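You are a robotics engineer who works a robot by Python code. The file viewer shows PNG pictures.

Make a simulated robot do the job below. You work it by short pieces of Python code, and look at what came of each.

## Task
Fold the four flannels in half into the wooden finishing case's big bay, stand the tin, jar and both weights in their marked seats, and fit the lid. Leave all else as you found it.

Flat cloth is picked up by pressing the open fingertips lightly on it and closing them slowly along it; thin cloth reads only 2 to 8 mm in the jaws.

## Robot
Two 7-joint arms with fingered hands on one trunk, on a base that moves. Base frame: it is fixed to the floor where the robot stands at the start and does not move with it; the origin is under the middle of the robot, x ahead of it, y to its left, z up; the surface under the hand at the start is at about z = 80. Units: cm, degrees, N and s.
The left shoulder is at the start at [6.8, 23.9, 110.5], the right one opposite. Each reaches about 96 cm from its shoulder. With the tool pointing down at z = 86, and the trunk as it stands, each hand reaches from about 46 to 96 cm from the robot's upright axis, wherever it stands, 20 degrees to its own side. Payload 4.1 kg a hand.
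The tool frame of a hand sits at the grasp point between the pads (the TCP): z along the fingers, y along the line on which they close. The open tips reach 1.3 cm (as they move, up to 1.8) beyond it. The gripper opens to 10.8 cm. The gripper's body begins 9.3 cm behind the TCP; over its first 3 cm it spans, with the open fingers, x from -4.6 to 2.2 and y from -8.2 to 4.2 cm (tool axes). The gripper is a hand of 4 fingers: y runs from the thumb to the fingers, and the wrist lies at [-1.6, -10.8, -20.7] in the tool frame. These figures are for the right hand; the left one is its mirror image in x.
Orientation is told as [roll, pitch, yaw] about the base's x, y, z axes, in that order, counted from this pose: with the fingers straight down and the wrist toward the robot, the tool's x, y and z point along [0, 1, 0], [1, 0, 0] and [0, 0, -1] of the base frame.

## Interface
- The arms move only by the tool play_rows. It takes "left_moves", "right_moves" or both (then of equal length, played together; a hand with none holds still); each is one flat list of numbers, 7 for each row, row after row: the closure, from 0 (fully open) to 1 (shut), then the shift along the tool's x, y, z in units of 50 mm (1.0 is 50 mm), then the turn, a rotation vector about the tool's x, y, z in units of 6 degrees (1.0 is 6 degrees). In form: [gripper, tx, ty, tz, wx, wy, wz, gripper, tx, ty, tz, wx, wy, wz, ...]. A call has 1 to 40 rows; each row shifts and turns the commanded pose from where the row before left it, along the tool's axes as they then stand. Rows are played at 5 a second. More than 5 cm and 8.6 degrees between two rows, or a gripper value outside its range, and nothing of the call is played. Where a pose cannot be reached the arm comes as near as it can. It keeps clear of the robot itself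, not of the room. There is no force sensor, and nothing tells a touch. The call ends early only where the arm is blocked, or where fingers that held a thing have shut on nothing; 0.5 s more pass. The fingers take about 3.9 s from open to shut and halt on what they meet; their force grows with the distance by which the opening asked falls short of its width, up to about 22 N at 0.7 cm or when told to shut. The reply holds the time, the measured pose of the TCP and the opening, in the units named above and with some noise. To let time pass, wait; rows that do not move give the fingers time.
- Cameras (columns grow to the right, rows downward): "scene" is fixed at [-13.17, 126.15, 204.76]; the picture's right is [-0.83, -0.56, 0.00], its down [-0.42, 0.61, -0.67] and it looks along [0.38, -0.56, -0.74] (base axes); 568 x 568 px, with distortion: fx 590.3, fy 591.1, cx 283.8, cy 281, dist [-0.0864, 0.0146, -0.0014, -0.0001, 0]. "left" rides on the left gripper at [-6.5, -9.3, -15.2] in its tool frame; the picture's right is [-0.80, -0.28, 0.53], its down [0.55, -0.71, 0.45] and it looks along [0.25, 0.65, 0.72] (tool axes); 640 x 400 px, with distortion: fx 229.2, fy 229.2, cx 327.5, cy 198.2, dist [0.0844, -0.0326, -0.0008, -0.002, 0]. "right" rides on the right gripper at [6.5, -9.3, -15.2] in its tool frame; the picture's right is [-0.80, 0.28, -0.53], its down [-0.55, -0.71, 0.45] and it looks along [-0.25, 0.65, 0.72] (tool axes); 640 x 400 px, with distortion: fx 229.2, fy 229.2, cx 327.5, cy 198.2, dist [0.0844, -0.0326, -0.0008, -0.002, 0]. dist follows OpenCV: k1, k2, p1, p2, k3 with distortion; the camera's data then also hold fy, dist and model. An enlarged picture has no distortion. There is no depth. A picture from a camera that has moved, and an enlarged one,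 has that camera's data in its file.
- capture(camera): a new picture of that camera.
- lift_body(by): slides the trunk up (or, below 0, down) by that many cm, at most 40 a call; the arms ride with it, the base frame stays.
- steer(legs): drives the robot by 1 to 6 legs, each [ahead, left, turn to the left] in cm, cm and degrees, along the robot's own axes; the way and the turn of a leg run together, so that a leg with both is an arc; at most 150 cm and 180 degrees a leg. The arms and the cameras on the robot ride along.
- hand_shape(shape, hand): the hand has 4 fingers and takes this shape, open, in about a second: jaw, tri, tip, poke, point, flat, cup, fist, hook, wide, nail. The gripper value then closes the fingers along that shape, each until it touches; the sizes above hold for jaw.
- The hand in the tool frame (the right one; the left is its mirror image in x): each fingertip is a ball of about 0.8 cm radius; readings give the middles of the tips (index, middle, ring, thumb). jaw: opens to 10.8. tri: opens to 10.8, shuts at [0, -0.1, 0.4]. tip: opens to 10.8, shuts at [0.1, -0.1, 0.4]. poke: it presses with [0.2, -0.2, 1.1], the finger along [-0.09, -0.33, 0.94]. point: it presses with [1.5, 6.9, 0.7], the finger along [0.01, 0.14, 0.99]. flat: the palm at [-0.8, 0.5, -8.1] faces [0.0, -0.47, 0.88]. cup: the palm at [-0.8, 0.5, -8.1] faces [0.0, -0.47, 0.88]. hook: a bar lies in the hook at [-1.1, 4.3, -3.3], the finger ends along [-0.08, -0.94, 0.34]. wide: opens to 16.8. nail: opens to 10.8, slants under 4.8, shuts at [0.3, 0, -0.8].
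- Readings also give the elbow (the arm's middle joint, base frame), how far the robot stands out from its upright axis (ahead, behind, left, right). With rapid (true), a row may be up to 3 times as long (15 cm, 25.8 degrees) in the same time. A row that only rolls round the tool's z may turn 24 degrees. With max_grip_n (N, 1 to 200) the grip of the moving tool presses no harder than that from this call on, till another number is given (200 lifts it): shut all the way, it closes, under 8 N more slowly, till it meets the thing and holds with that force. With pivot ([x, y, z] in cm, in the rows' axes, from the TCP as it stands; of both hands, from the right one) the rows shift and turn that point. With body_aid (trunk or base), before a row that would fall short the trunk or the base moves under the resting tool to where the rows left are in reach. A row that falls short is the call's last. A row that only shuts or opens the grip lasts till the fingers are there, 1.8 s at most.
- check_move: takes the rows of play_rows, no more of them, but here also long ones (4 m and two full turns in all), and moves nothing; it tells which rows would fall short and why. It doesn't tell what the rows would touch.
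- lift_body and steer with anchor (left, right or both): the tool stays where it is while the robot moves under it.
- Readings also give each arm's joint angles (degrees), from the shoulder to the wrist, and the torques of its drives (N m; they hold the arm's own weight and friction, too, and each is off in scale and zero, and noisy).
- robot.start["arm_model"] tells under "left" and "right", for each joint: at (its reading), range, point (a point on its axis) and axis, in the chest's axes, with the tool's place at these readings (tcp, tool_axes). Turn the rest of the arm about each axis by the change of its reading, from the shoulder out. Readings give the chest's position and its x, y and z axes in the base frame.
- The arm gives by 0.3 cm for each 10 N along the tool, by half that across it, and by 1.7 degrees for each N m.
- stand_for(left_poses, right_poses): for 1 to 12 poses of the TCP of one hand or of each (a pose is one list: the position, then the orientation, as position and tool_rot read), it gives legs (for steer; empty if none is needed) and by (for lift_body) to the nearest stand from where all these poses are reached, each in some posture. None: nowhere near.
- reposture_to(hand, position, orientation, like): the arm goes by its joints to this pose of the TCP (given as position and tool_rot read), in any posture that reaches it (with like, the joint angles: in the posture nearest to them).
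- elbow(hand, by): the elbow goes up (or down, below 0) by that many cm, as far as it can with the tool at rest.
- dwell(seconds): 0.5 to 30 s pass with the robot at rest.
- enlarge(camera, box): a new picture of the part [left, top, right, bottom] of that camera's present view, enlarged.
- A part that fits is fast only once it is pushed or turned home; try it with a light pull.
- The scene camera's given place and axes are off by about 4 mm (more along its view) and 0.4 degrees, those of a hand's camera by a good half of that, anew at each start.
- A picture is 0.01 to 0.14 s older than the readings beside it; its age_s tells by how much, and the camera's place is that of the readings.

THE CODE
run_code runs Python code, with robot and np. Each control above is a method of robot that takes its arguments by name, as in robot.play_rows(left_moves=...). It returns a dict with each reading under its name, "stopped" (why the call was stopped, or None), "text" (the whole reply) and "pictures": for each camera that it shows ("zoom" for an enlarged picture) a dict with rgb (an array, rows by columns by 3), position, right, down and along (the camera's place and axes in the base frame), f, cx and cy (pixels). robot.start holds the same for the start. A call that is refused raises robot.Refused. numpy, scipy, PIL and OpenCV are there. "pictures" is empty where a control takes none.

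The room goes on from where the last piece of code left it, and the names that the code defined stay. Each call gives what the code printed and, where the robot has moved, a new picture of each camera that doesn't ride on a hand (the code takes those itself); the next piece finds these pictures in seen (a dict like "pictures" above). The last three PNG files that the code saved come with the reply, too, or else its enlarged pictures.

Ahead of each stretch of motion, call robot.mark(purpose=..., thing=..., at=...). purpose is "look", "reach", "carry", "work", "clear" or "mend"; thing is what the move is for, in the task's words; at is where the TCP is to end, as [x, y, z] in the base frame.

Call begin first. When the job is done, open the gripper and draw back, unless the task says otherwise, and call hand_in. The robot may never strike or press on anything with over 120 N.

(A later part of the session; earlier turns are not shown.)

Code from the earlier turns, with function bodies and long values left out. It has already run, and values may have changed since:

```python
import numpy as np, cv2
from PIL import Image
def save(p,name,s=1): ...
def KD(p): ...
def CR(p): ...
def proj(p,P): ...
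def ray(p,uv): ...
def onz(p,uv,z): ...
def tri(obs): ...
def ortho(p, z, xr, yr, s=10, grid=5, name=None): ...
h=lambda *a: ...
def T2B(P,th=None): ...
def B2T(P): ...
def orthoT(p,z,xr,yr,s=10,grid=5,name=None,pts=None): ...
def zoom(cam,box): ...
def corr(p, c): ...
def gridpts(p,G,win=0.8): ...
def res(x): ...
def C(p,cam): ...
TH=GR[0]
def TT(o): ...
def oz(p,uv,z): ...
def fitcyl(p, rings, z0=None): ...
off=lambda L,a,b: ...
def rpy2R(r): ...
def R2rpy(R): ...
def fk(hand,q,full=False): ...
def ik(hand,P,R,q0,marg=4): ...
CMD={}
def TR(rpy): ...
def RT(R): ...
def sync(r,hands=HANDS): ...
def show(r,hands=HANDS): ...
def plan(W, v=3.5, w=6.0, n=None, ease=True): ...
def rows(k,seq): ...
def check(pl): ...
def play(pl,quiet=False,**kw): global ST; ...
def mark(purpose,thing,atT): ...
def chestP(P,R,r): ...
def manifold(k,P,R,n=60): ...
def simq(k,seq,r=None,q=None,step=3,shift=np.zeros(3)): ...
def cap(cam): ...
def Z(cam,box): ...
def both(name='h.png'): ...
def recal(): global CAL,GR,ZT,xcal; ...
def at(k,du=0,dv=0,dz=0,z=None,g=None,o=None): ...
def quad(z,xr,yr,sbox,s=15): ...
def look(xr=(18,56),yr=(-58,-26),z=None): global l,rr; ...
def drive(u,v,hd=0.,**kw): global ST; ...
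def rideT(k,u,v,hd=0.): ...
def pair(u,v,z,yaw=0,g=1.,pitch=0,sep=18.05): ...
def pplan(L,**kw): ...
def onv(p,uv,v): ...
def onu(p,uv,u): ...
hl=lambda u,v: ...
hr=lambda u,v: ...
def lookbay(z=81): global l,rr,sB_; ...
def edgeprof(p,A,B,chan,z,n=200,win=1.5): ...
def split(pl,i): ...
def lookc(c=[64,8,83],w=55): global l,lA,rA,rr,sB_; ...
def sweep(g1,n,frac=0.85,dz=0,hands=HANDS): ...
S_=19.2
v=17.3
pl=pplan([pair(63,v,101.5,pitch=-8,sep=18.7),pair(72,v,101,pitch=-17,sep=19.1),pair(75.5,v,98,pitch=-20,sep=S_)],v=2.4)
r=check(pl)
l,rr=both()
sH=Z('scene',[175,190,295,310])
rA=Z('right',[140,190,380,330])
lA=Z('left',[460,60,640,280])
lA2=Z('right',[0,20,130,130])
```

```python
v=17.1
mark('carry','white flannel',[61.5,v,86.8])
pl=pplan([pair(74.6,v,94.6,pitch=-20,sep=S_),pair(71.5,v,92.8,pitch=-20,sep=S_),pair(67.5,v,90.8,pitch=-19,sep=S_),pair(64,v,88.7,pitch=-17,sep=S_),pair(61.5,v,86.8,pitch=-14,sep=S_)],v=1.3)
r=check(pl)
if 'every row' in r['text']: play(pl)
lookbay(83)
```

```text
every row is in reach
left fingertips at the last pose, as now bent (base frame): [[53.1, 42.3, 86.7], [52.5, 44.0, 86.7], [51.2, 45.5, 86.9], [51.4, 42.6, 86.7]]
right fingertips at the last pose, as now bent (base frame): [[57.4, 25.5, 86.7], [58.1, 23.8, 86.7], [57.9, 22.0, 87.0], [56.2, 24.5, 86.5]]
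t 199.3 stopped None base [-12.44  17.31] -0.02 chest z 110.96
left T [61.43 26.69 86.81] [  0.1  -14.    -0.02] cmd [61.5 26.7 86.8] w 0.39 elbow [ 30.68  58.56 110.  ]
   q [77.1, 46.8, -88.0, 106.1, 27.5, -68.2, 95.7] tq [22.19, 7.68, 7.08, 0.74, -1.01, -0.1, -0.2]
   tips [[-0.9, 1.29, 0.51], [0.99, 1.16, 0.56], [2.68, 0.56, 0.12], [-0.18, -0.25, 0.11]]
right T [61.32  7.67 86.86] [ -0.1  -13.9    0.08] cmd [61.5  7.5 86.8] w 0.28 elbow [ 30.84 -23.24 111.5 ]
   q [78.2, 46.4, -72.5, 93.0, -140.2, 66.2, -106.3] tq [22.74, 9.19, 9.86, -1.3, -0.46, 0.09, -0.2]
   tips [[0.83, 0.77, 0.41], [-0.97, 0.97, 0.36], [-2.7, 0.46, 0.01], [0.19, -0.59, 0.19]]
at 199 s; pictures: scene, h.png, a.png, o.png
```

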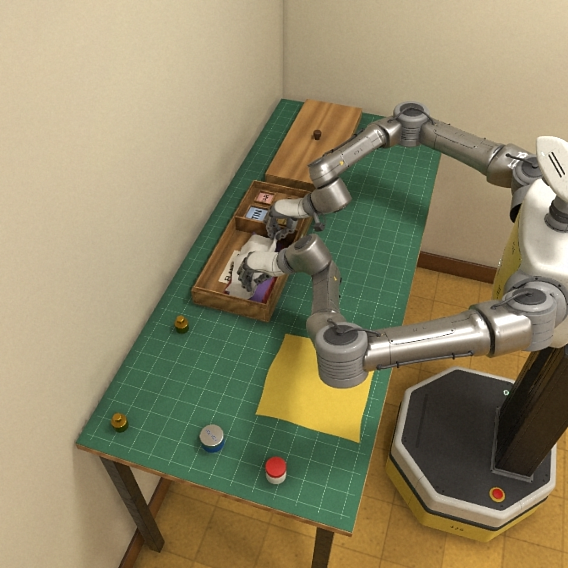

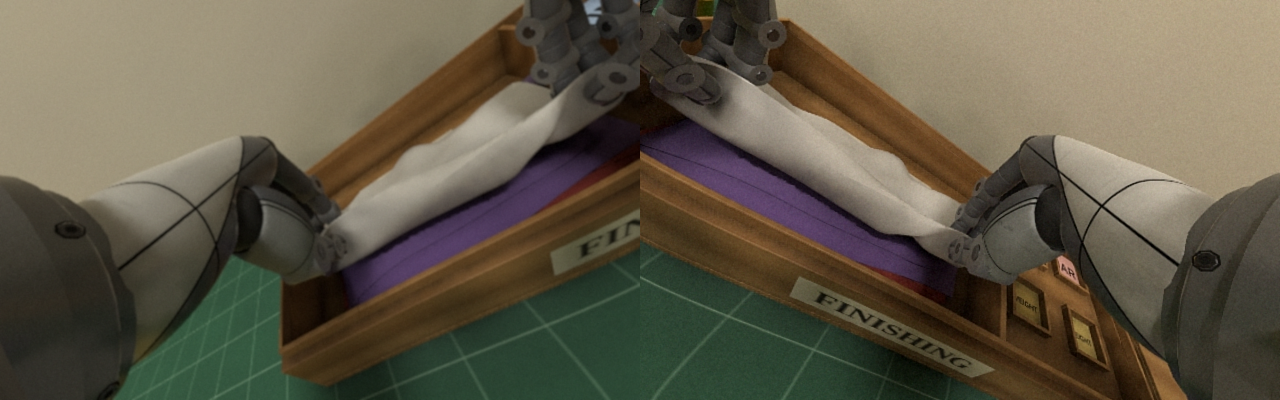

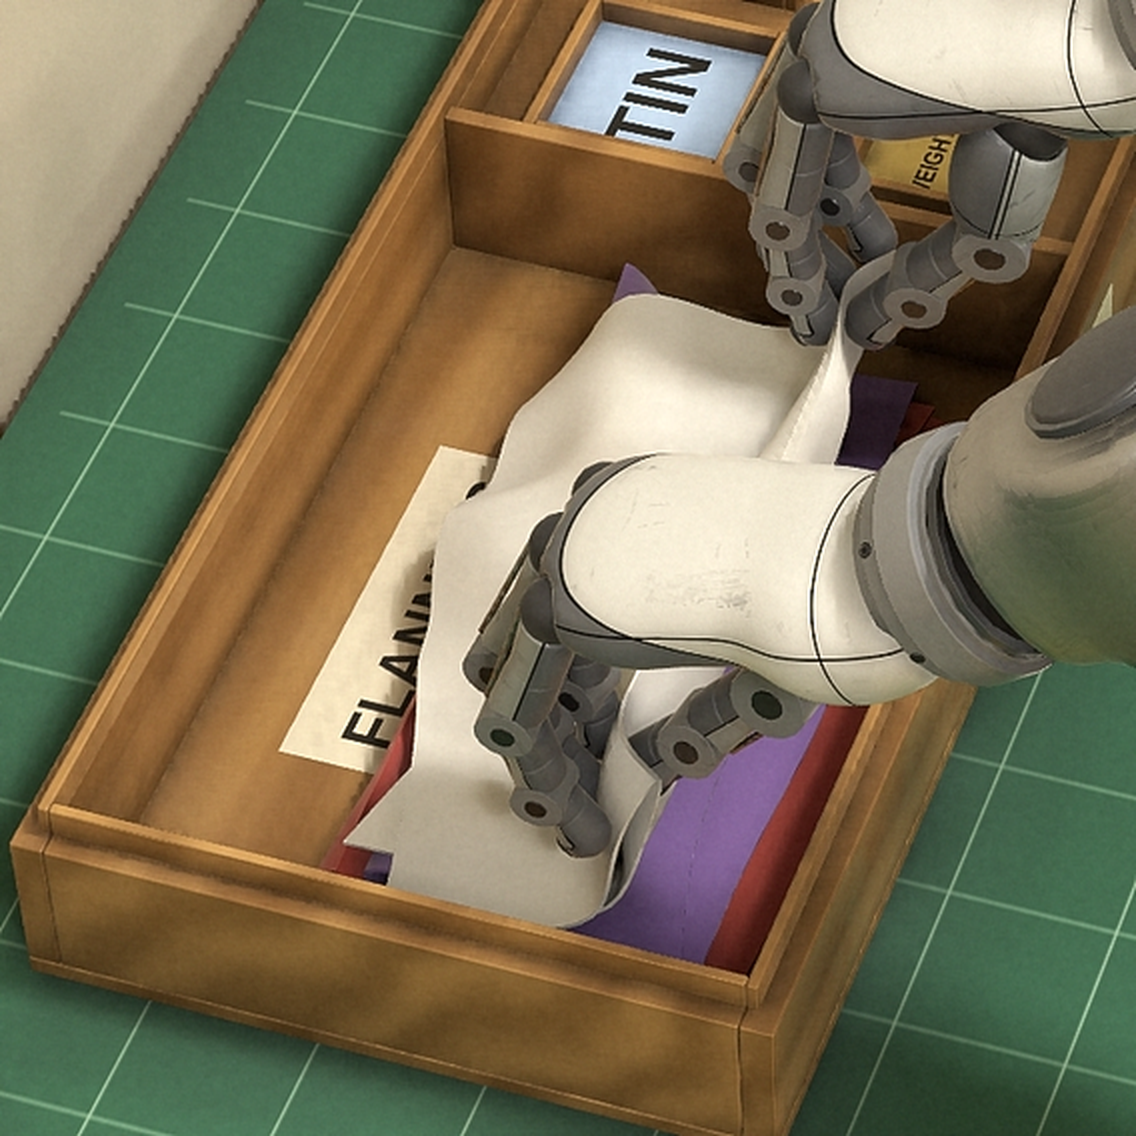

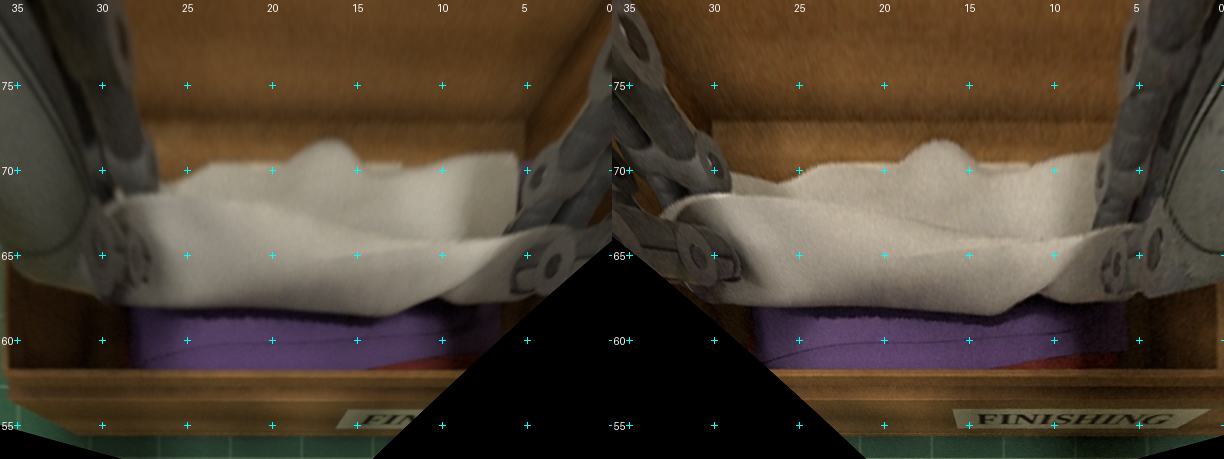

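```python
import inspect
print({k:(B2T(CMD[k][0]).round(2),CMD[k][2]) for k in CMD})
both()
lookc()
```

```text
{'left': (array([61.5, 26.7, 86.8]), 1.0), 'right': (array([61.5,  7.5, 86.8]), 1.0)}
at 199 s; pictures: b.png, c.png, a.png
```

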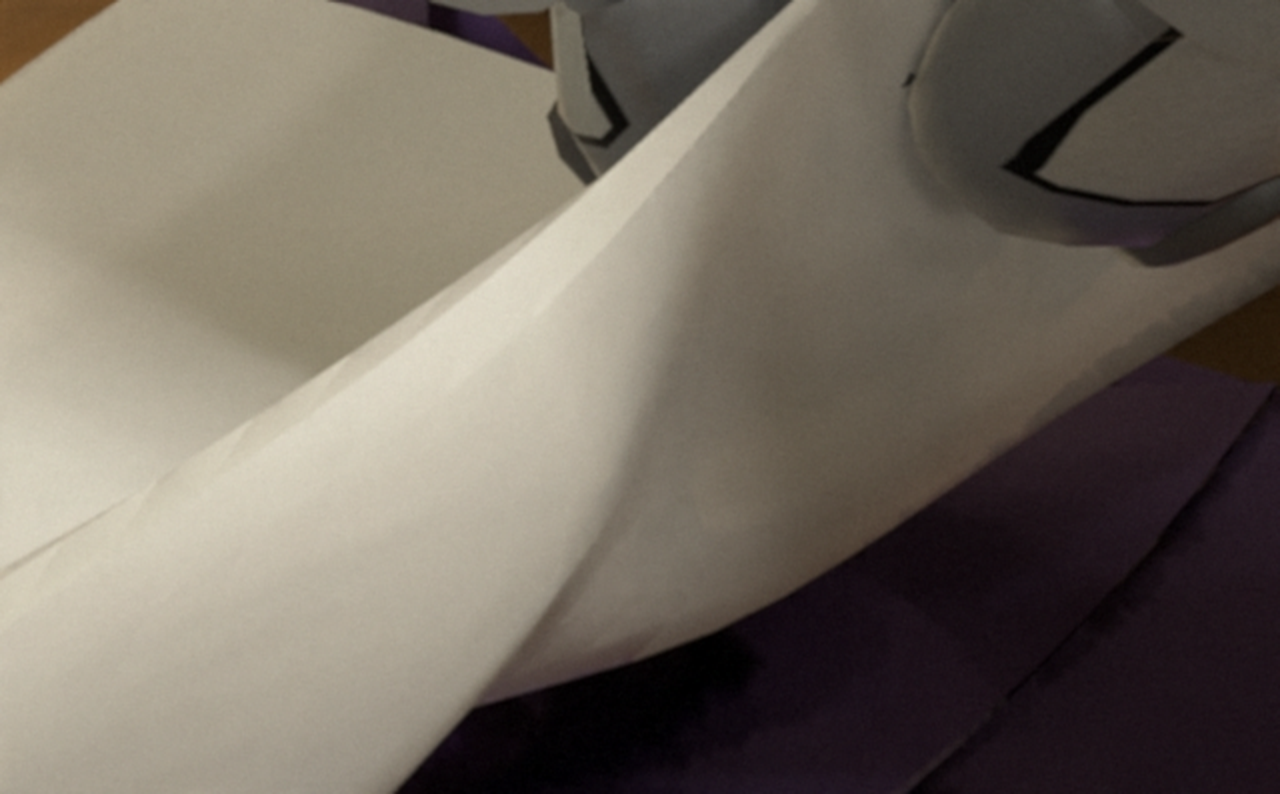

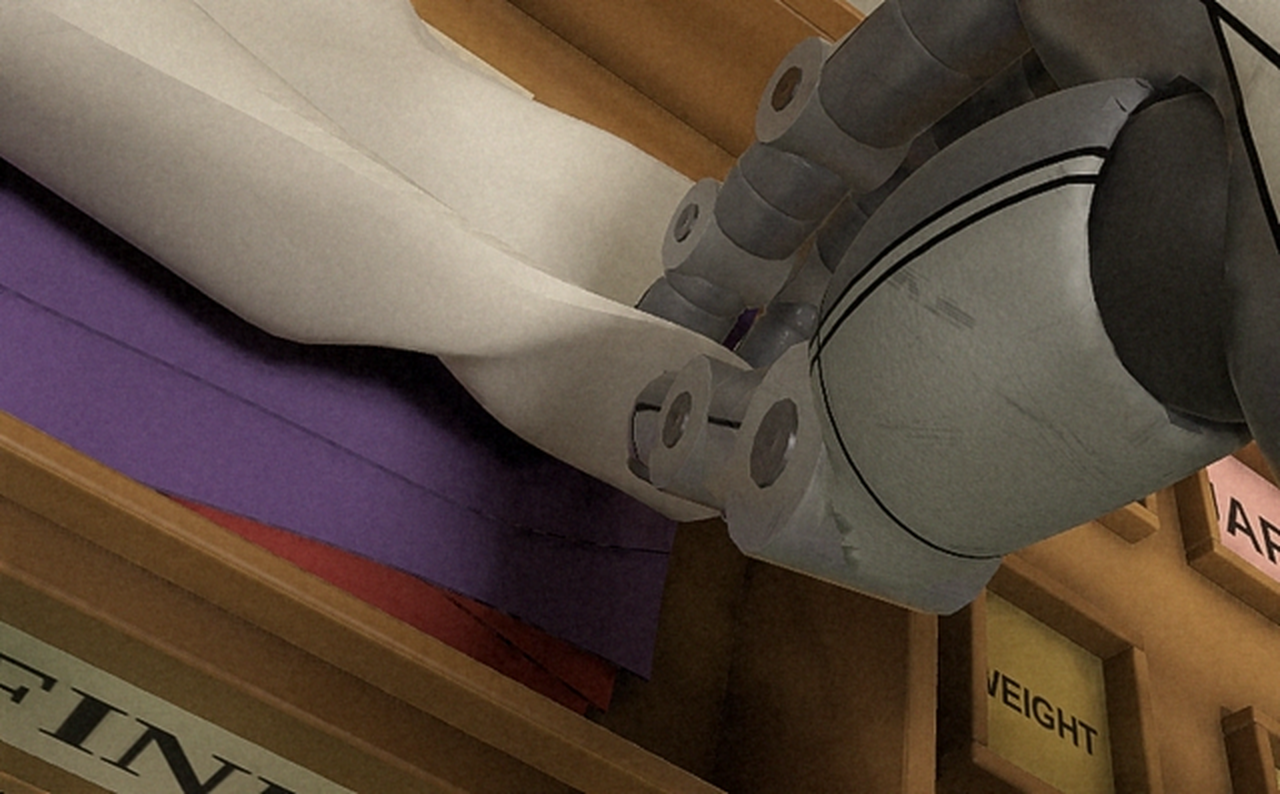

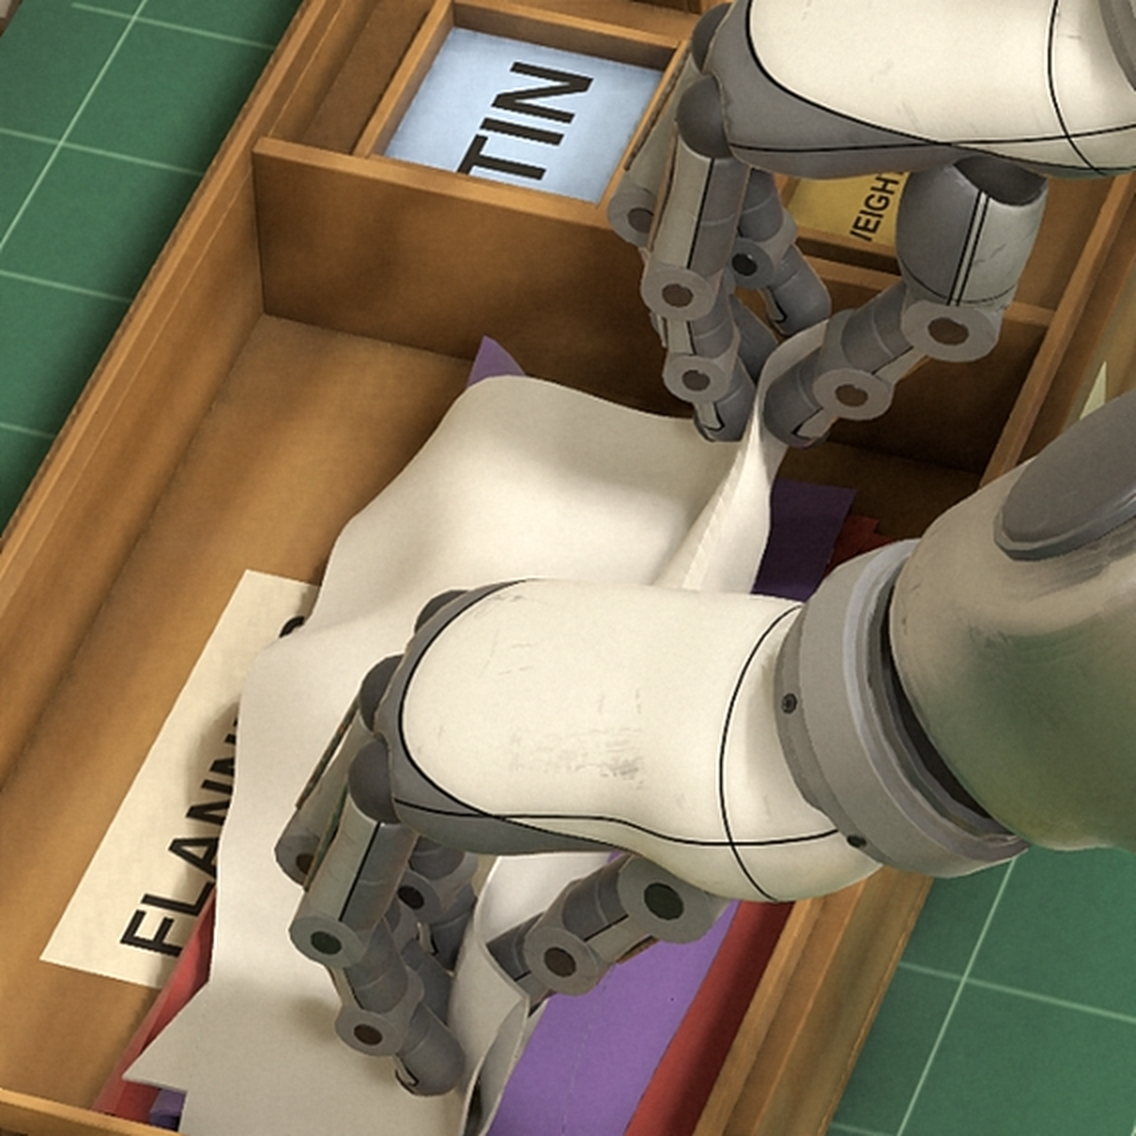

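```python
mark('carry','white flannel',[60.5,17.1,86.0])
play(pplan([pair(60.5,17.1,86.0,0,1.,-8,19.2)],n=3),quiet=True)
mark('clear','white flannel',[60.5,17.1,93])
pl=pplan([pair(60.6,17.1,86.3,0,.85,-6,19.2),pair(60.7,17.1,87.3,0,.7,-4,19.2),pair(60.5,17.1,90,0,.6,-3,19.2),pair(60,17.1,94,0,.55,-2,19.2)],n=12)
play(pl)
lookbay(84)
```

```text
t 203.6 stopped None base [-12.45  17.32] -0.02 chest z 110.93
left T [59.9  26.67 93.99] [ 0.1  -2.1  -0.12] cmd [60.  26.7 94. ] w 4.62 elbow [ 30.83  58.   117.1 ]
   q [87.5, 49.3, -84.4, 106.4, 53.7, -70.7, 85.1] tq [22.74, 6.37, 7.12, 0.01, -1.05, 0.12, -0.16]
   tips [[-0.83, 3.23, 0.45], [0.97, 3.16, 0.37], [2.65, 3.24, 0.16], [0.29, -3.2, 0.29]]
right T [59.82  7.65 94.06] [-0.1  -2.2  -0.12] cmd [60.   7.5 94. ] w 4.51 elbow [ 31.   -22.66 116.  ]
   q [85.0, 47.7, -69.5, 86.5, -119.4, 72.2, -119.6] tq [23.4, 7.88, 11.17, -2.78, 0.25, -0.24, -0.16]
   tips [[0.87, 3.16, 0.35], [-1.0, 3.22, 0.46], [-2.72, 3.3, 0.04], [-0.26, -3.21, 0.3]]
at 204 s; pictures: scene, h.png, a.png, o.png
```

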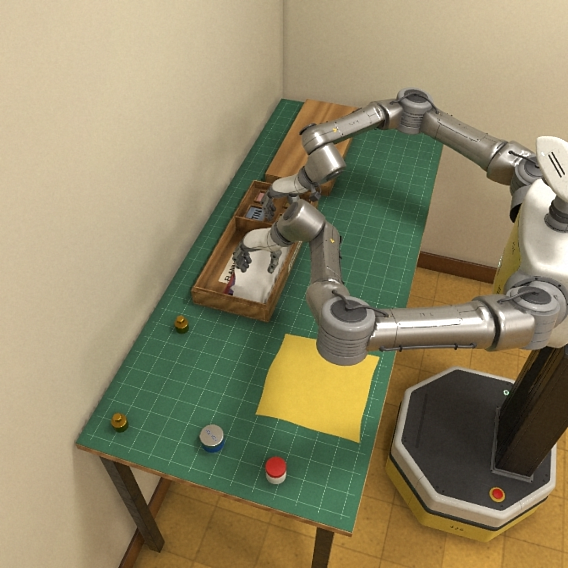

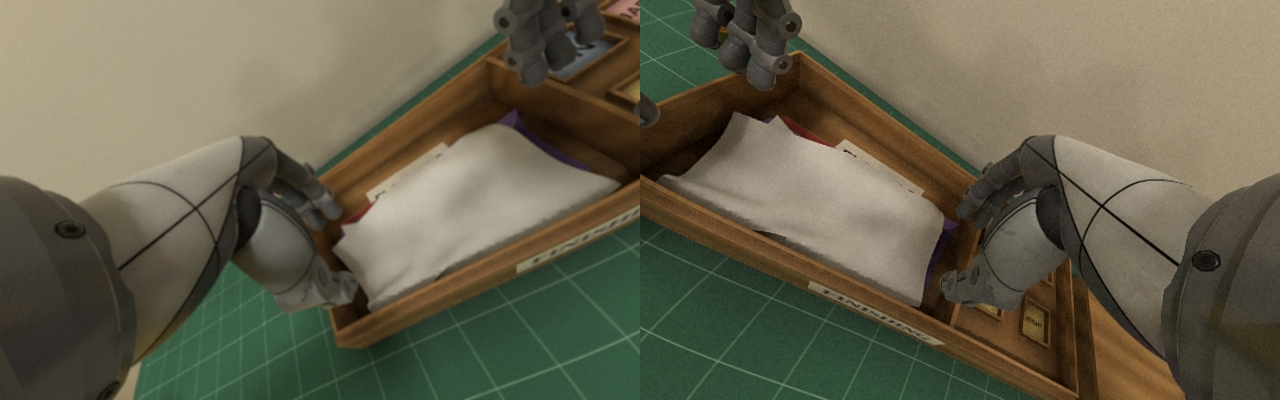

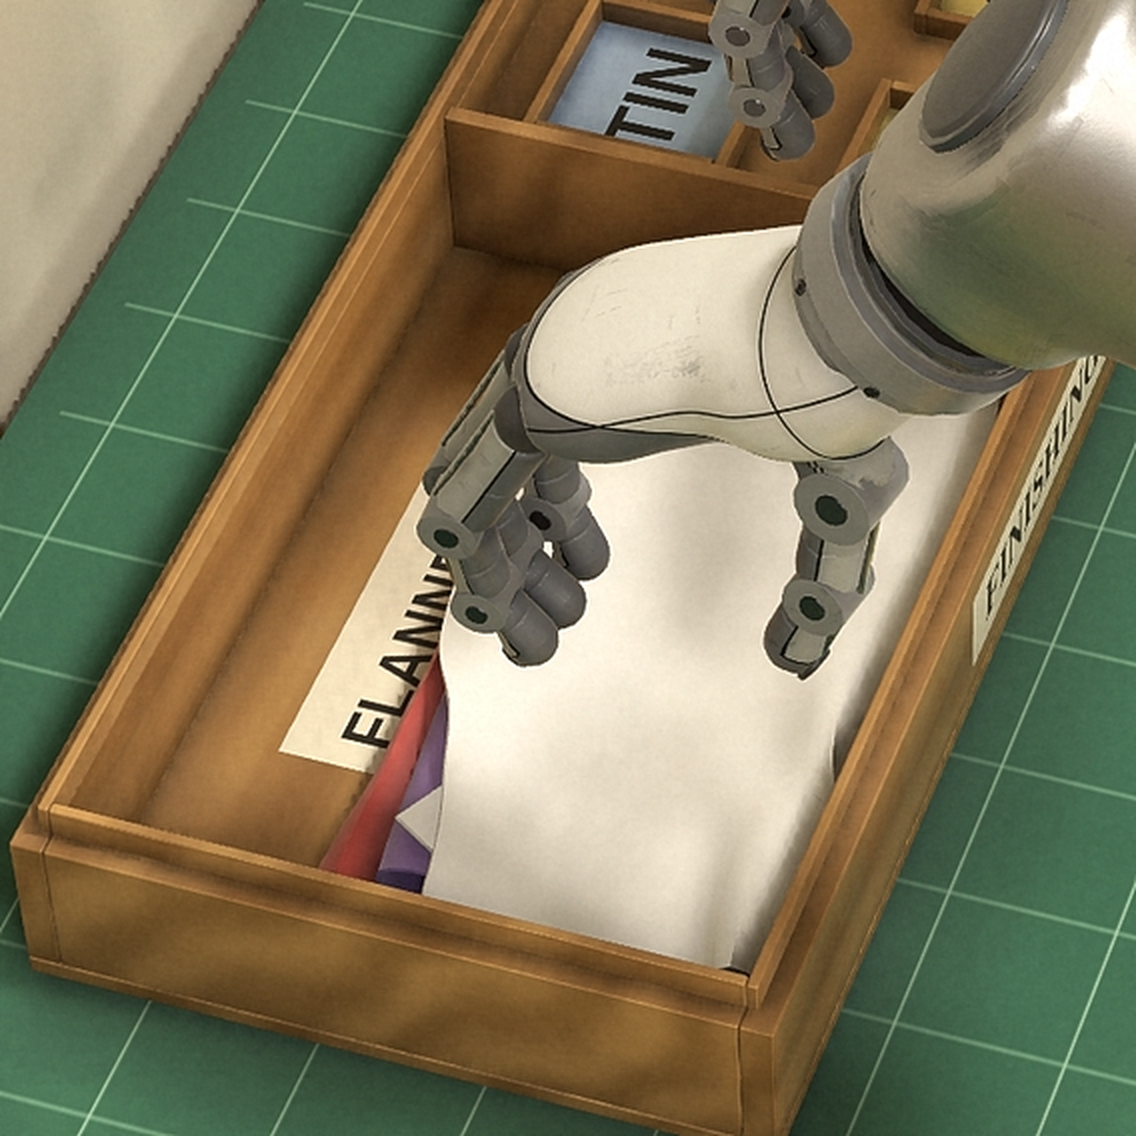

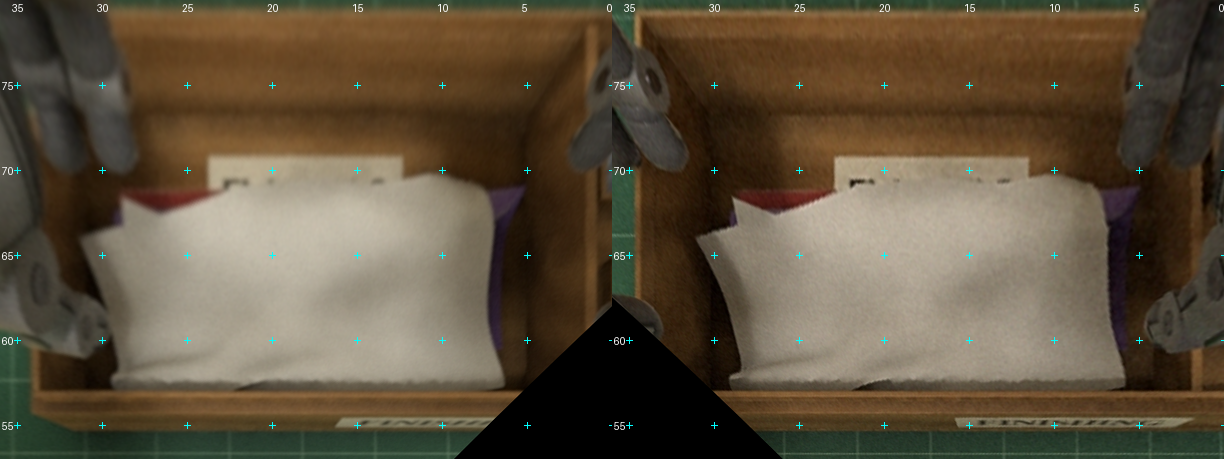

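```python
lA=Z('left',[440,80,640,205]);save(lA,'a.png',2)
rA=Z('right',[10,90,210,215]);save(rA,'b.png',2)
rB=Z('right',[200,170,400,320]);save(rB,'c.png',2)
```

```text
at 204 s; pictures: a.png, b.png, c.png
```

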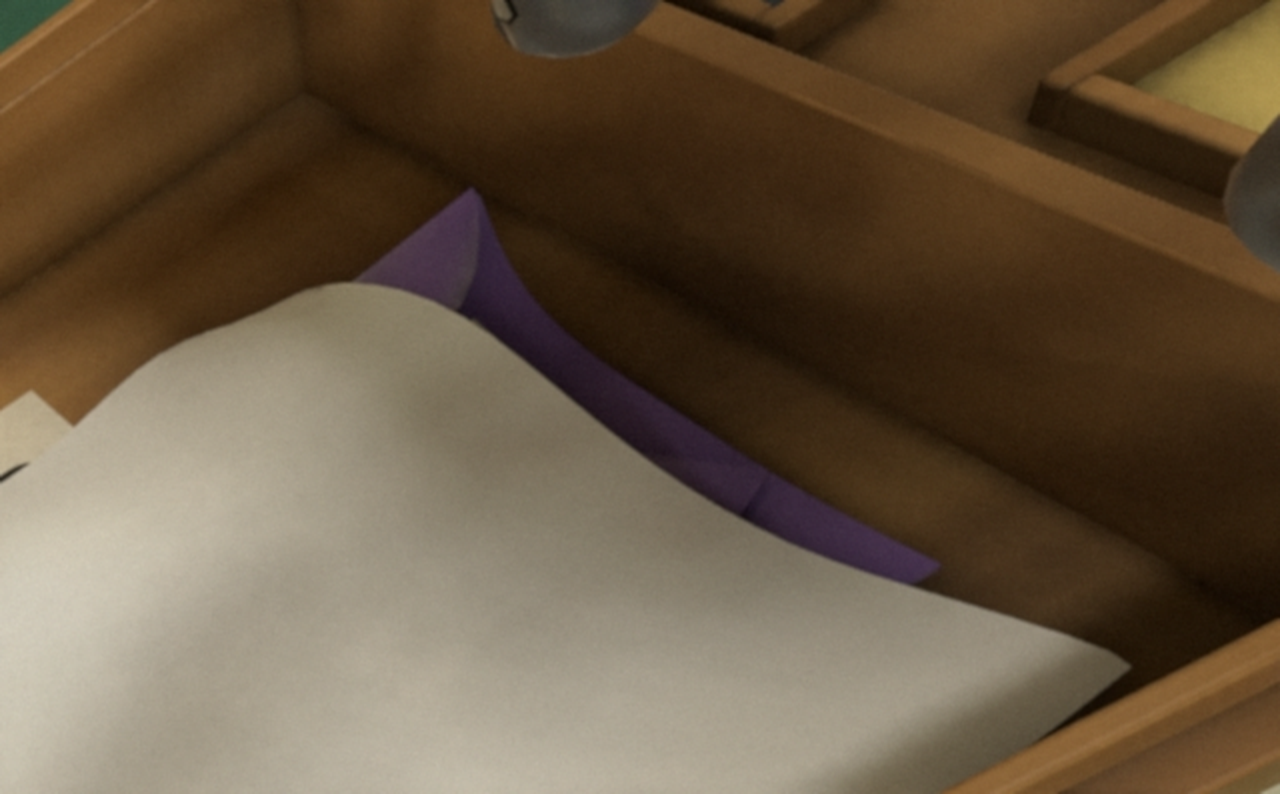

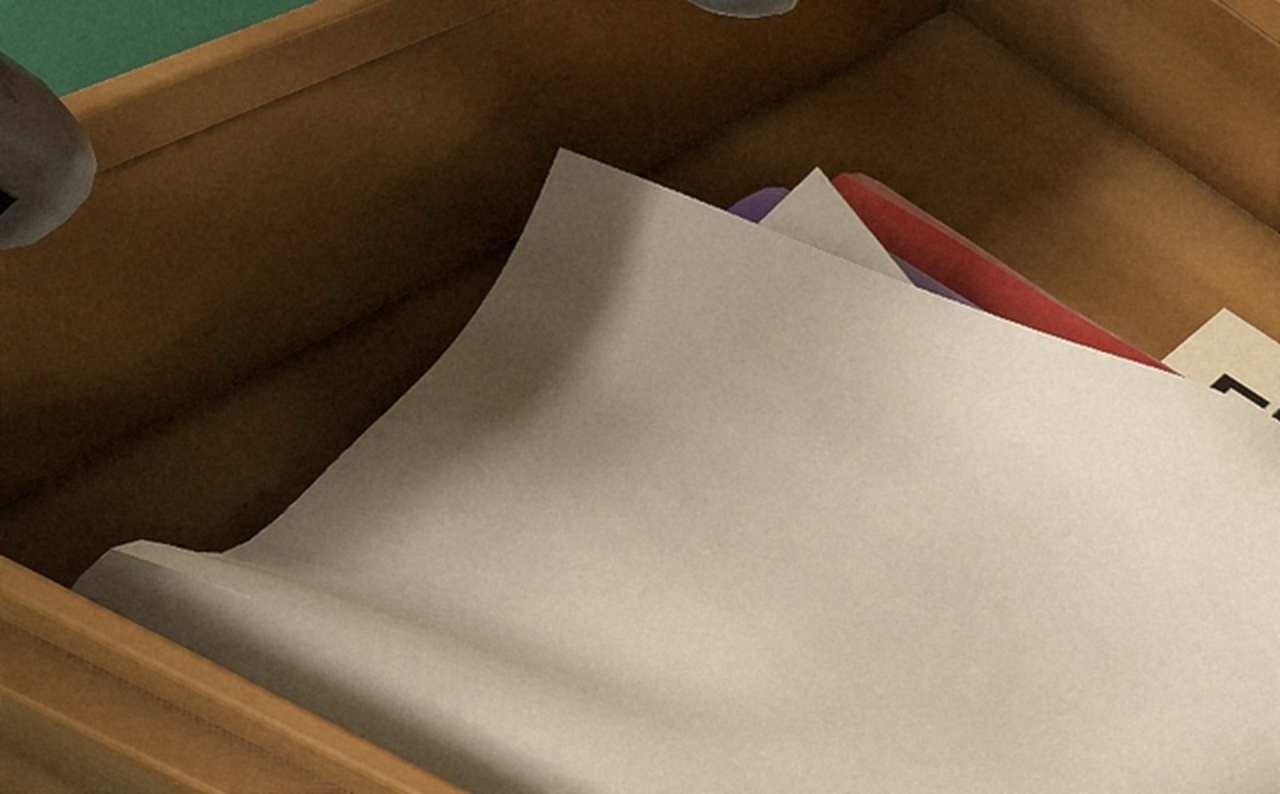

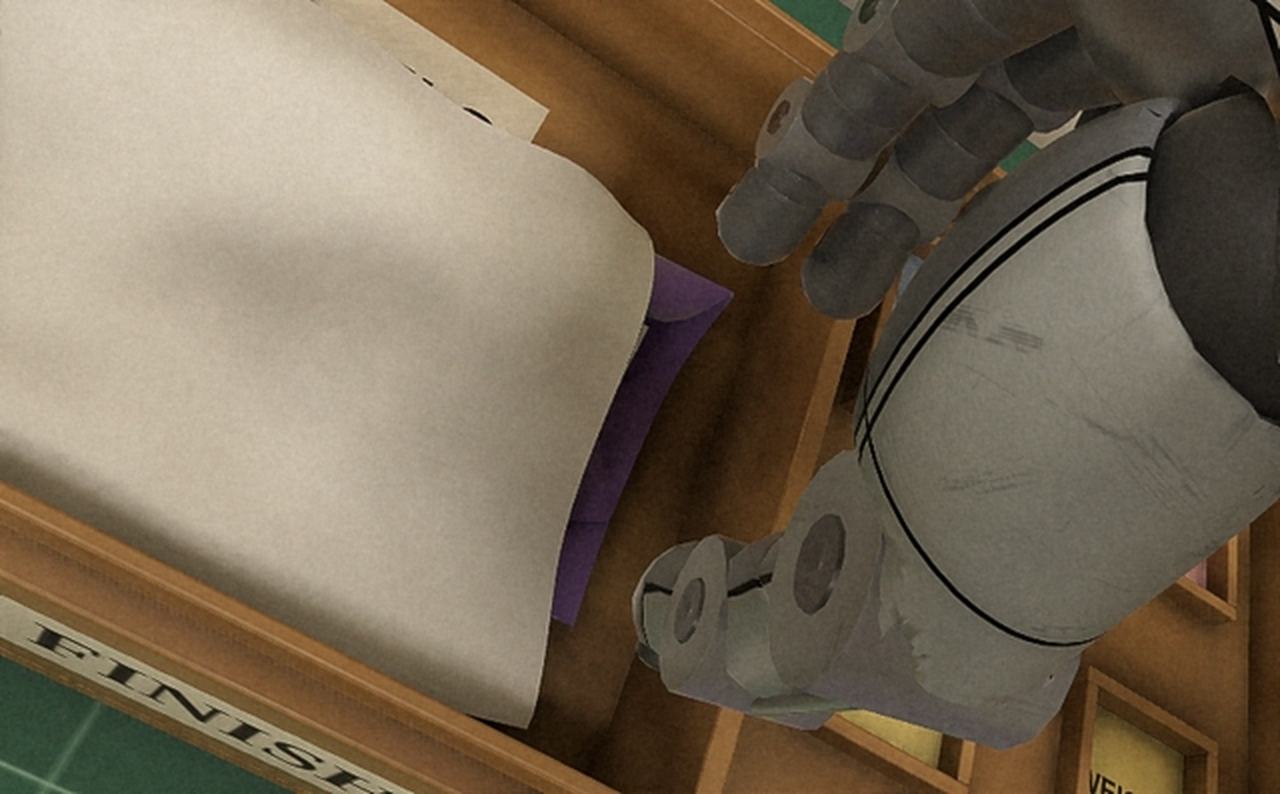

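```python
print('bottom right',TT([(lA,h(483,322)),(rB,h(648,325))]))
print('top right?',TT([(lA,h(345,282)),(rB,h(652,243))]))
print('fold right',TT([(lA,h(1130,665)),(rB,h(527,728))]))
print('purple fold right',TT([(lA,h(474,187)),(rB,h(733,294))]))
print('purple bottom corner',TT([(lA,h(939,566)),(rB,h(573,626))]))
print('purple top edge',TT([(lA,h(768,470)),(rB,h(608,522))]))
lB=Z('left',[310,190,470,320]);save(lB,'a.png',2)
sB_=Z('scene',[215,205,305,310]);save(sB_,'b.png',2)
```

```text
bottom right (array([67.  ,  6.58, 83.43]), [0.11, 0.11])
top right? (array([68.95,  7.46, 83.84]), [0.08, 0.08])
fold right (array([58.02,  4.9 , 81.4 ]), [0.02, 0.02])
purple fold right (array([69.47,  4.68, 83.31]), [0.01, 0.01])
purple bottom corner (array([60.9 ,  4.35, 80.1 ]), [0.01, 0.01])
purple top edge (array([63.48,  4.61, 80.41]), [0.01, 0.01])
at 204 s; pictures: a.png, b.png
```

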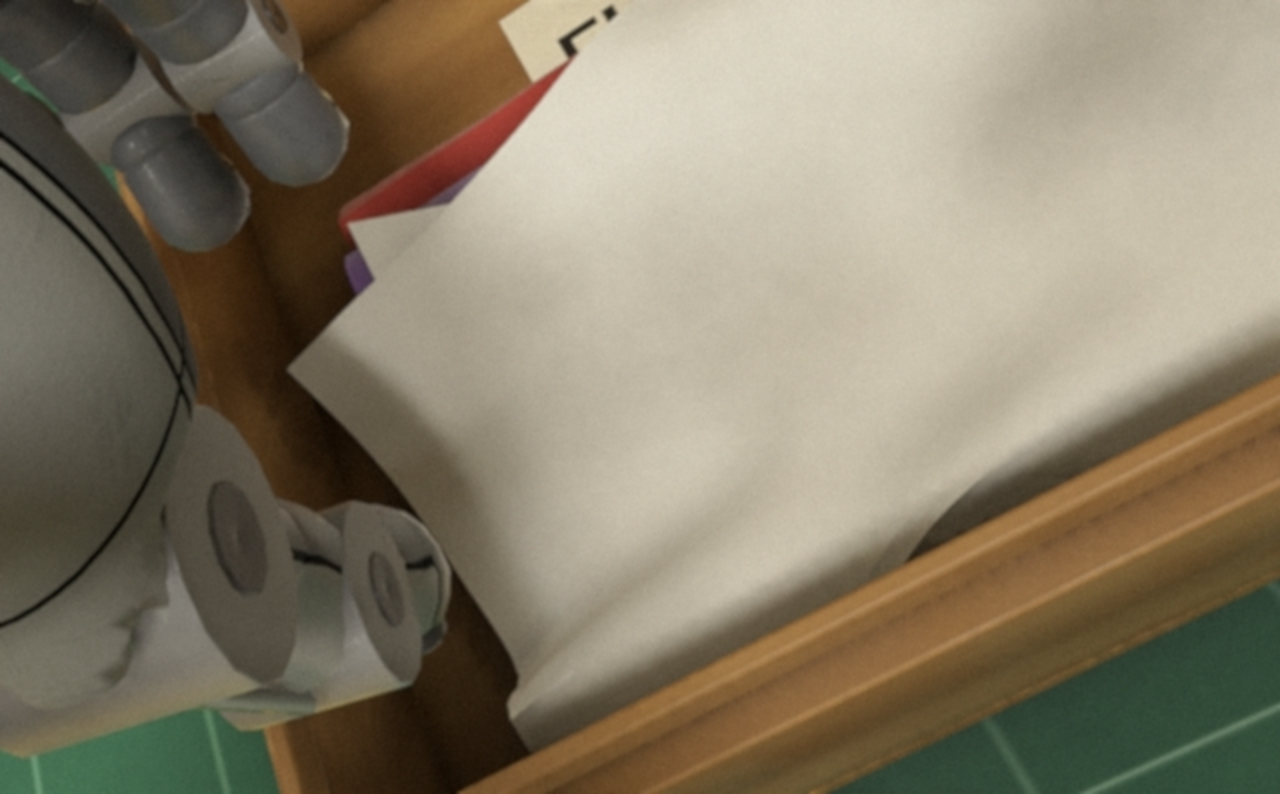

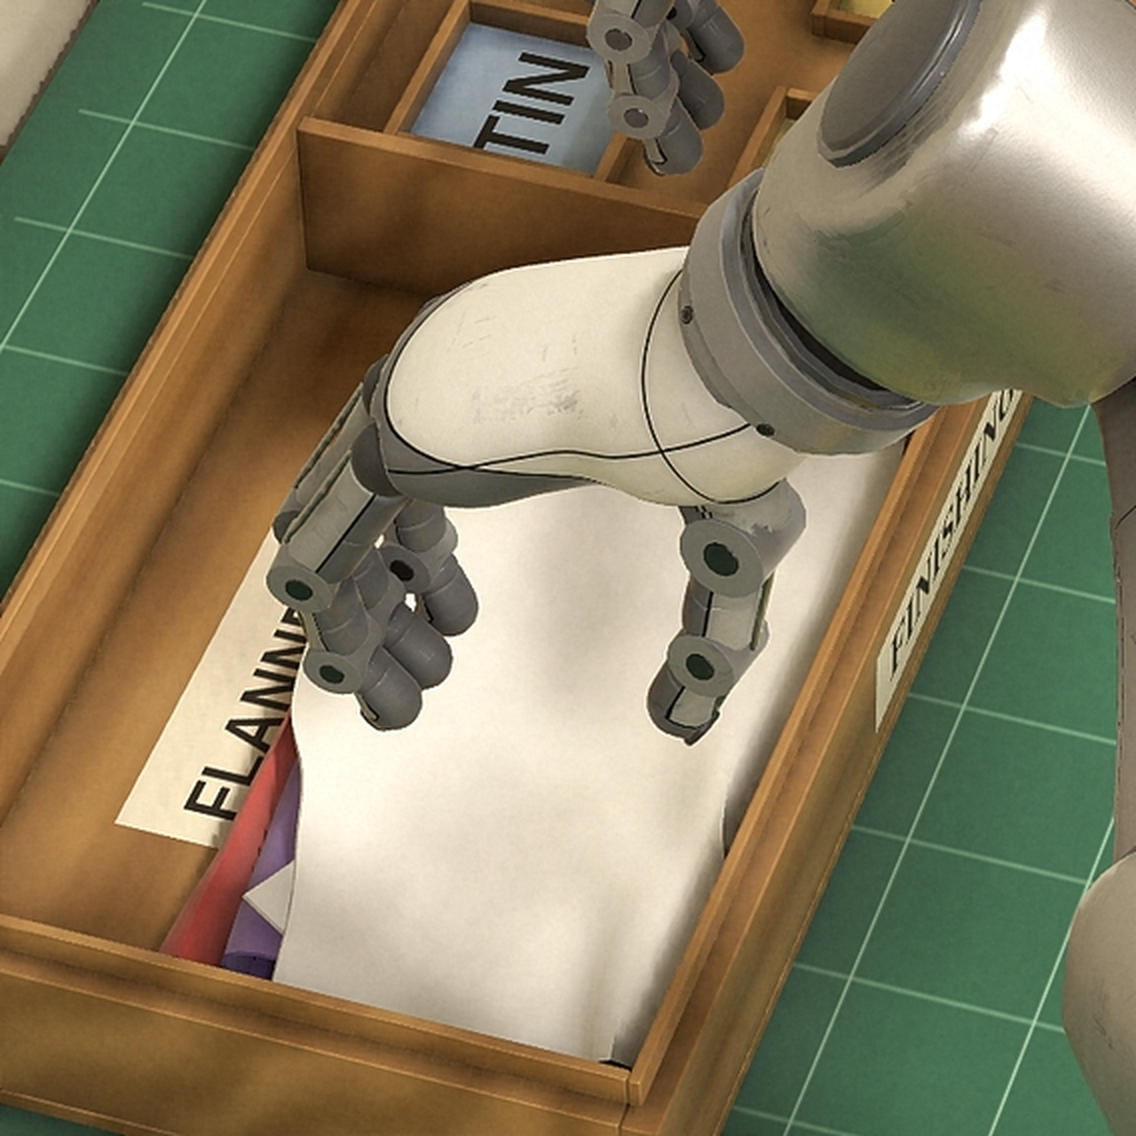

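```python
print('top left',TT([(lB,h(288,370)),(rA,h(561,149))]))
print('bot left',TT([(lB,h(348,222)),(rA,h(818,167))]))
print('fold left',TT([(lB,h(508,712)),(rA,h(112,548))]))
print('red fold left',TT([(lB,h(340,215)),(rA,h(845,174))]))
# plane sweep stereo on shading
import cv2
def ortharr(p,z,ur,vr,s):
    us=np.arange(ur[1],ur[0],-1/s);vs=np.arange(vr[1],vr[0],-1/s)
    U,V=np.meshgrid(us,vs,indexing='ij')
    P=np.stack([U.ravel(),V.ravel(),np.full(U.size,z)],1)
    c,s_=np.cos(np.radians(TH)),np.sin(np.radians(TH))
    PB=np.stack([c*P[:,0]-s_*P[:,1],s_*P[:,0]+c*P[:,1],P[:,2]],1)
    uv=proj(p,PB).reshape(U.shape+(2,)).astype(np.float32)
    return cv2.remap(p['rgb'].astype(np.float32),uv[...,0],uv[...,1],cv2.INTER_LINEAR),us,vs
print(T2B([10,5,0]))
LZ=Z('left',[320,80,640,320]);RZ=Z('right',[0,80,320,320])
ims=[]
for z in (82,83,84,85):
    row=[]
    for p in (LZ,RZ):
        a,us,vs=ortharr(p,z,(55,73),(2,34),16);row.append(a)
    ims.append(np.hstack(row))
im=np.vstack(ims);im=np.clip((im-90)*2.0,0,255).astype(np.uint8)
Image.fromarray(im).save('o.png')
```

```text
top left (array([66.72, 31.86, 82.79]), [0.04, 0.04])
bot left (array([68.22, 28.74, 84.19]), [0.03, 0.03])
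fold left (array([58.08, 29.86, 82.78]), [0.04, 0.04])
red fold left (array([69.75, 29.45, 82.44]), [0.01, 0.01])
[8.21 7.59 0.  ]
at 204 s; pictures: o.png
```

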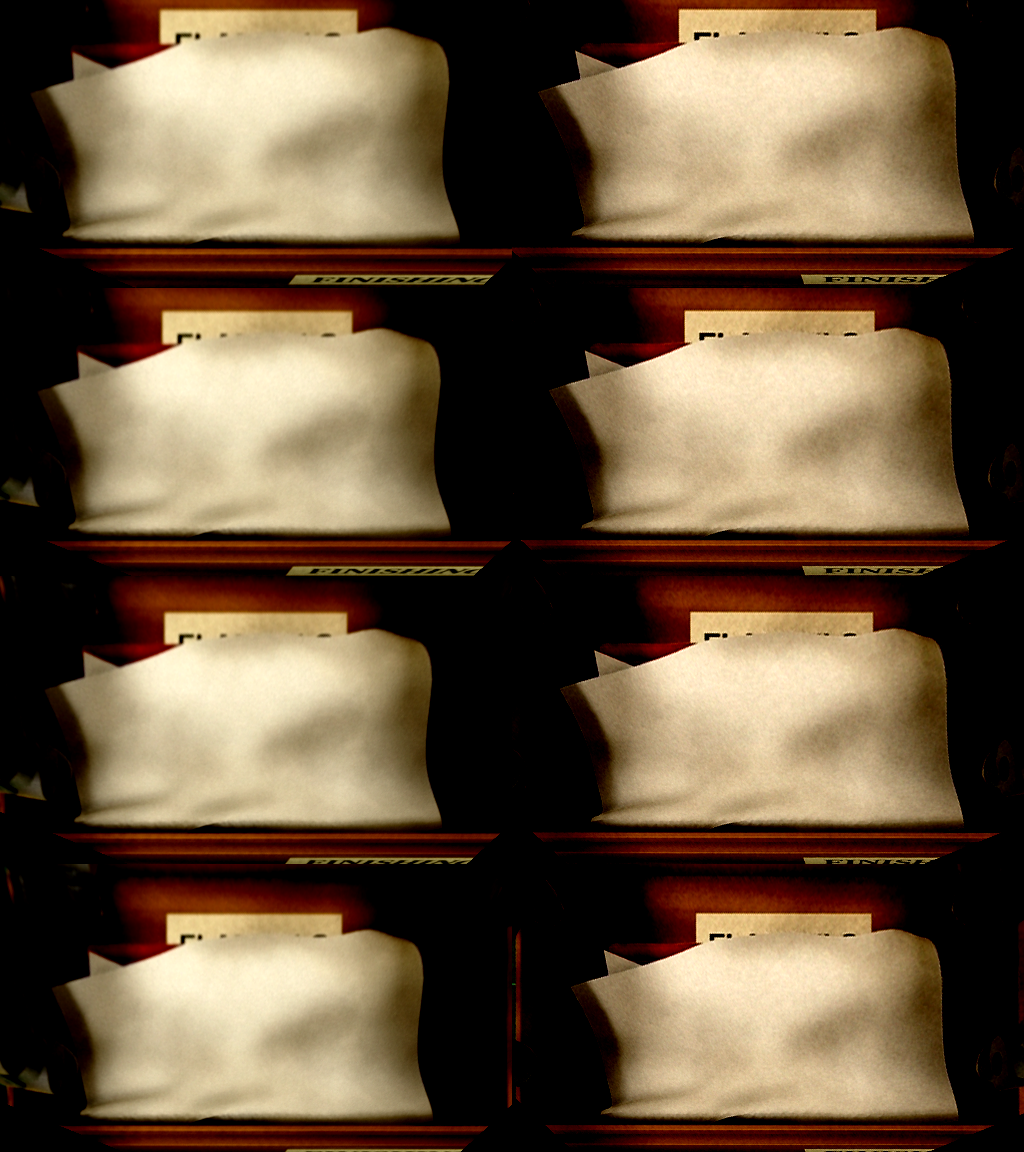

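```python
def hmap(LZ,RZ,ur=(56,74),vr=(3,33),zs=np.arange(80,88.01,0.1),s=8,sig=1.3,hp=1.0):
    sc=[]
    for z in zs:
        ab=[]
        for p in (LZ,RZ):
            a,us,vs=ortharr(p,z,ur,vr,s);a=np.log(a.mean(2)+5);a=cv2.GaussianBlur(a,(0,0),0.12*s)-cv2.GaussianBlur(a,(0,0),hp*s);ab.append(a)
        a,b=ab;G=lambda x:cv2.GaussianBlur(x,(0,0),sig*s)
        sc.append(G(a*b)/np.sqrt(G(a*a)*G(b*b)+1e-12))
    sc=np.array(sc);return zs[sc.argmax(0)],sc.max(0),us,vs
def hprint(Hm,Cm,us,vs,U,V):
    print('u\\v  '+' '.join('%9.0f'%x for x in V))
    for u_ in U:
        i=np.argmin(abs(us-u_));print('%4.0f '%u_+' '.join('%5.1f(%2d)'%(Hm[i,np.argmin(abs(vs-x))],min(99,100*Cm[i,np.argmin(abs(vs-x))])) for x in V))
Hm,Cm,us,vs=hmap(LZ,RZ,sig=0.8,hp=0.6)
hprint(Hm,Cm,us,vs,range(72,57,-1),range(29,5,-2))
```

```text
u\v         29        27        25        23        21        19        17        15        13        11         9         7
  72  80.9(59)  80.9(83)  86.4(87)  86.2(90)  83.2(94)  82.8(97)  82.4(98)  82.7(97)  80.5(92)  87.5(92)  81.1(95)  81.7(85)
  71  82.0(56)  81.6(87)  87.2(84)  87.2(88)  84.5(90)  83.9(97)  83.6(98)  83.9(97)  88.0(91)  80.5(90)  81.7(96)  82.5(90)
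  70  82.9(65)  82.2(90)  87.9(79)  88.0(85)  88.0(87)  85.1(96)  84.5(98)  85.1(96)  88.0(90)  80.9(89)  82.0(96)  83.2(94)
  69  83.3(82)  82.8(95)  83.0(89)  88.0(71)  88.0(79)  86.3(95)  85.4(97)  85.9(95)  81.0(81)  81.8(86)  82.6(94)  83.4(95)
  68  83.4(91)  83.3(97)  83.6(96)  81.1(74)  81.6(71)  87.4(92)  86.6(97)  86.6(91)  82.1(84)  82.8(87)  83.2(94)  83.4(89)
  67  83.2(95)  83.3(98)  83.8(98)  83.2(89)  82.6(73)  87.9(85)  87.8(97)  83.4(91)  83.2(89)  83.4(89)  83.2(94)  83.1(89)
  66  81.8(94)  83.5(97)  84.0(98)  84.0(95)  83.9(73)  84.7(72)  88.0(93)  82.6(89)  84.1(92)  83.7(86)  82.9(91)  82.9(86)
  65  81.7(93)  82.6(81)  84.7(95)  85.0(92)  85.5(71)  80.0(78)  81.0(87)  82.6(90)  82.1(90)  83.2(84)  82.3(88)  82.0(85)
  64  81.7(72)  81.8(78)  85.7(82)  86.2(81)  80.0(67)  80.7(83)  81.0(91)  82.8(92)  83.5(88)  83.2(76)  82.0(87)  81.6(91)
  63  80.2(50)  80.0(90)  80.3(84)  80.6(77)  80.0(83)  81.0(79)  81.2(89)  82.8(92)  84.1(82)  82.1(75)  81.7(83)  81.2(95)
  62  80.7(69)  80.4(96)  80.7(95)  81.4(84)  80.9(89)  80.3(86)  80.9(88)  81.8(88)  81.7(80)  82.1(75)  81.5(81)  81.0(97)
  61  80.9(88)  81.0(97)  81.5(97)  81.2(94)  81.5(94)  81.4(95)  81.0(96)  80.0(95)  80.0(95)  80.0(93)  80.0(94)  80.9(98)
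  60  80.9(93)  81.5(97)  82.3(98)  81.9(97)  82.4(97)  82.4(98)  81.4(98)  81.3(97)  81.8(98)  81.8(98)  81.4(98)  81.0(98)
  59  81.2(84)  81.9(96)  82.8(98)  82.8(98)  82.8(97)  83.7(98)  83.2(98)  82.7(97)  82.7(98)  82.7(98)  82.2(98)  81.4(96)
  58  82.3(60)  82.8(93)  83.7(97)  82.8(97)  83.3(97)  83.3(97)  87.3(98)  87.3(97)  85.9(98)  85.0(98)  82.7(96)  81.9(85)
at 204 s; pictures: none, as the robot has not moved
```

```python
mark('reach','white flannel',[65.9,11.3,85.3])
pl=plan({'right':[((64.5,10.5,89.5),[0,0,0],.55),((65.9,11.3,85.3),[0,0,0],.55)],'left':[((58.5,30,95),[0,-2,0],.5),((57.5,32,95.5),[0,-2,0],.45)]},n=8)
print(check(pl)['text'][:200])
play(pl)
def lookw():
    global l,rr,lA,rA,sB_
    l=cap('left');uv=proj(l,T2B([65,14,83]))[0];w=90
    b=[max(0,min(640-2*w,uv[0]-w)),max(0,uv[1]-w*.63)];lA=Z('left',[b[0],b[1],b[0]+2*w,b[1]+w*1.26]);save(lA,'b.png',2)
    rr=cap('right');save(rr,'c.png',2)
    sB_=Z('scene',[215,205,305,310]);save(sB_,'a.png',2)
lookw()
```

```text
every row is in reach
left fingertips at the last pose, as now bent (base frame): [[49.5, 46.8, 95.3], [49.0, 48.5, 95.3], [48.6, 50.3, 95.6], [43.0, 46.2, 95.2]]
right fingertips at the last pose, as now bent (base frame): [[62.7, 31.1, 85.0], [63.2, 29.4, 85.0], [63.9, 27.6, 85.4], [56.9, 28.2, 85.1]]
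every row is in reach
left fingertips at the last pose, as now bent (base frame): [[49.5, 46.8, 95.3], [49.0, 48.5, 95.3], [48.6, 50.3, 95.6], [43.0, 46.2, 95.2]]
right fingertips at the last pose, as
t 205.7 stopped None base [-12.45  17.32] -0.02 chest z 110.94
right T [65.7  11.47 85.41] [-0.1   0.   -0.02] cmd [65.9 11.3 85.3] w 4.59 elbow [ 33.62 -15.82 110.9 ]
   q [81.4, 35.0, -72.0, 66.3, -121.6, 63.8, -125.7] tq [24.4, 9.58, 9.79, -0.22, 0.13, -0.41, -0.09]
   tips [[0.87, 3.16, 0.35], [-1.0, 3.22, 0.46], [-2.72, 3.3, 0.04], [-0.26, -3.21, 0.3]]
left T [57.41 32.07 95.56] [ 0.1  -2.1  -0.12] cmd [57.5 32.  95.5] w 5.88 elbow [ 27.6  63.  118.1]
   q [86.2, 58.2, -82.7, 114.1, 54.5, -70.7, 83.5] tq [21.41, 6.34, 7.3, -0.06, -1.06, 0.18, -0.19]
   tips [[-0.9, 3.69, 0.52], [1.0, 3.71, 0.36], [2.74, 3.76, 0.11], [0.36, -3.79, 0.27]]
at 206 s; pictures: scene, b.png, c.png, a.png
```

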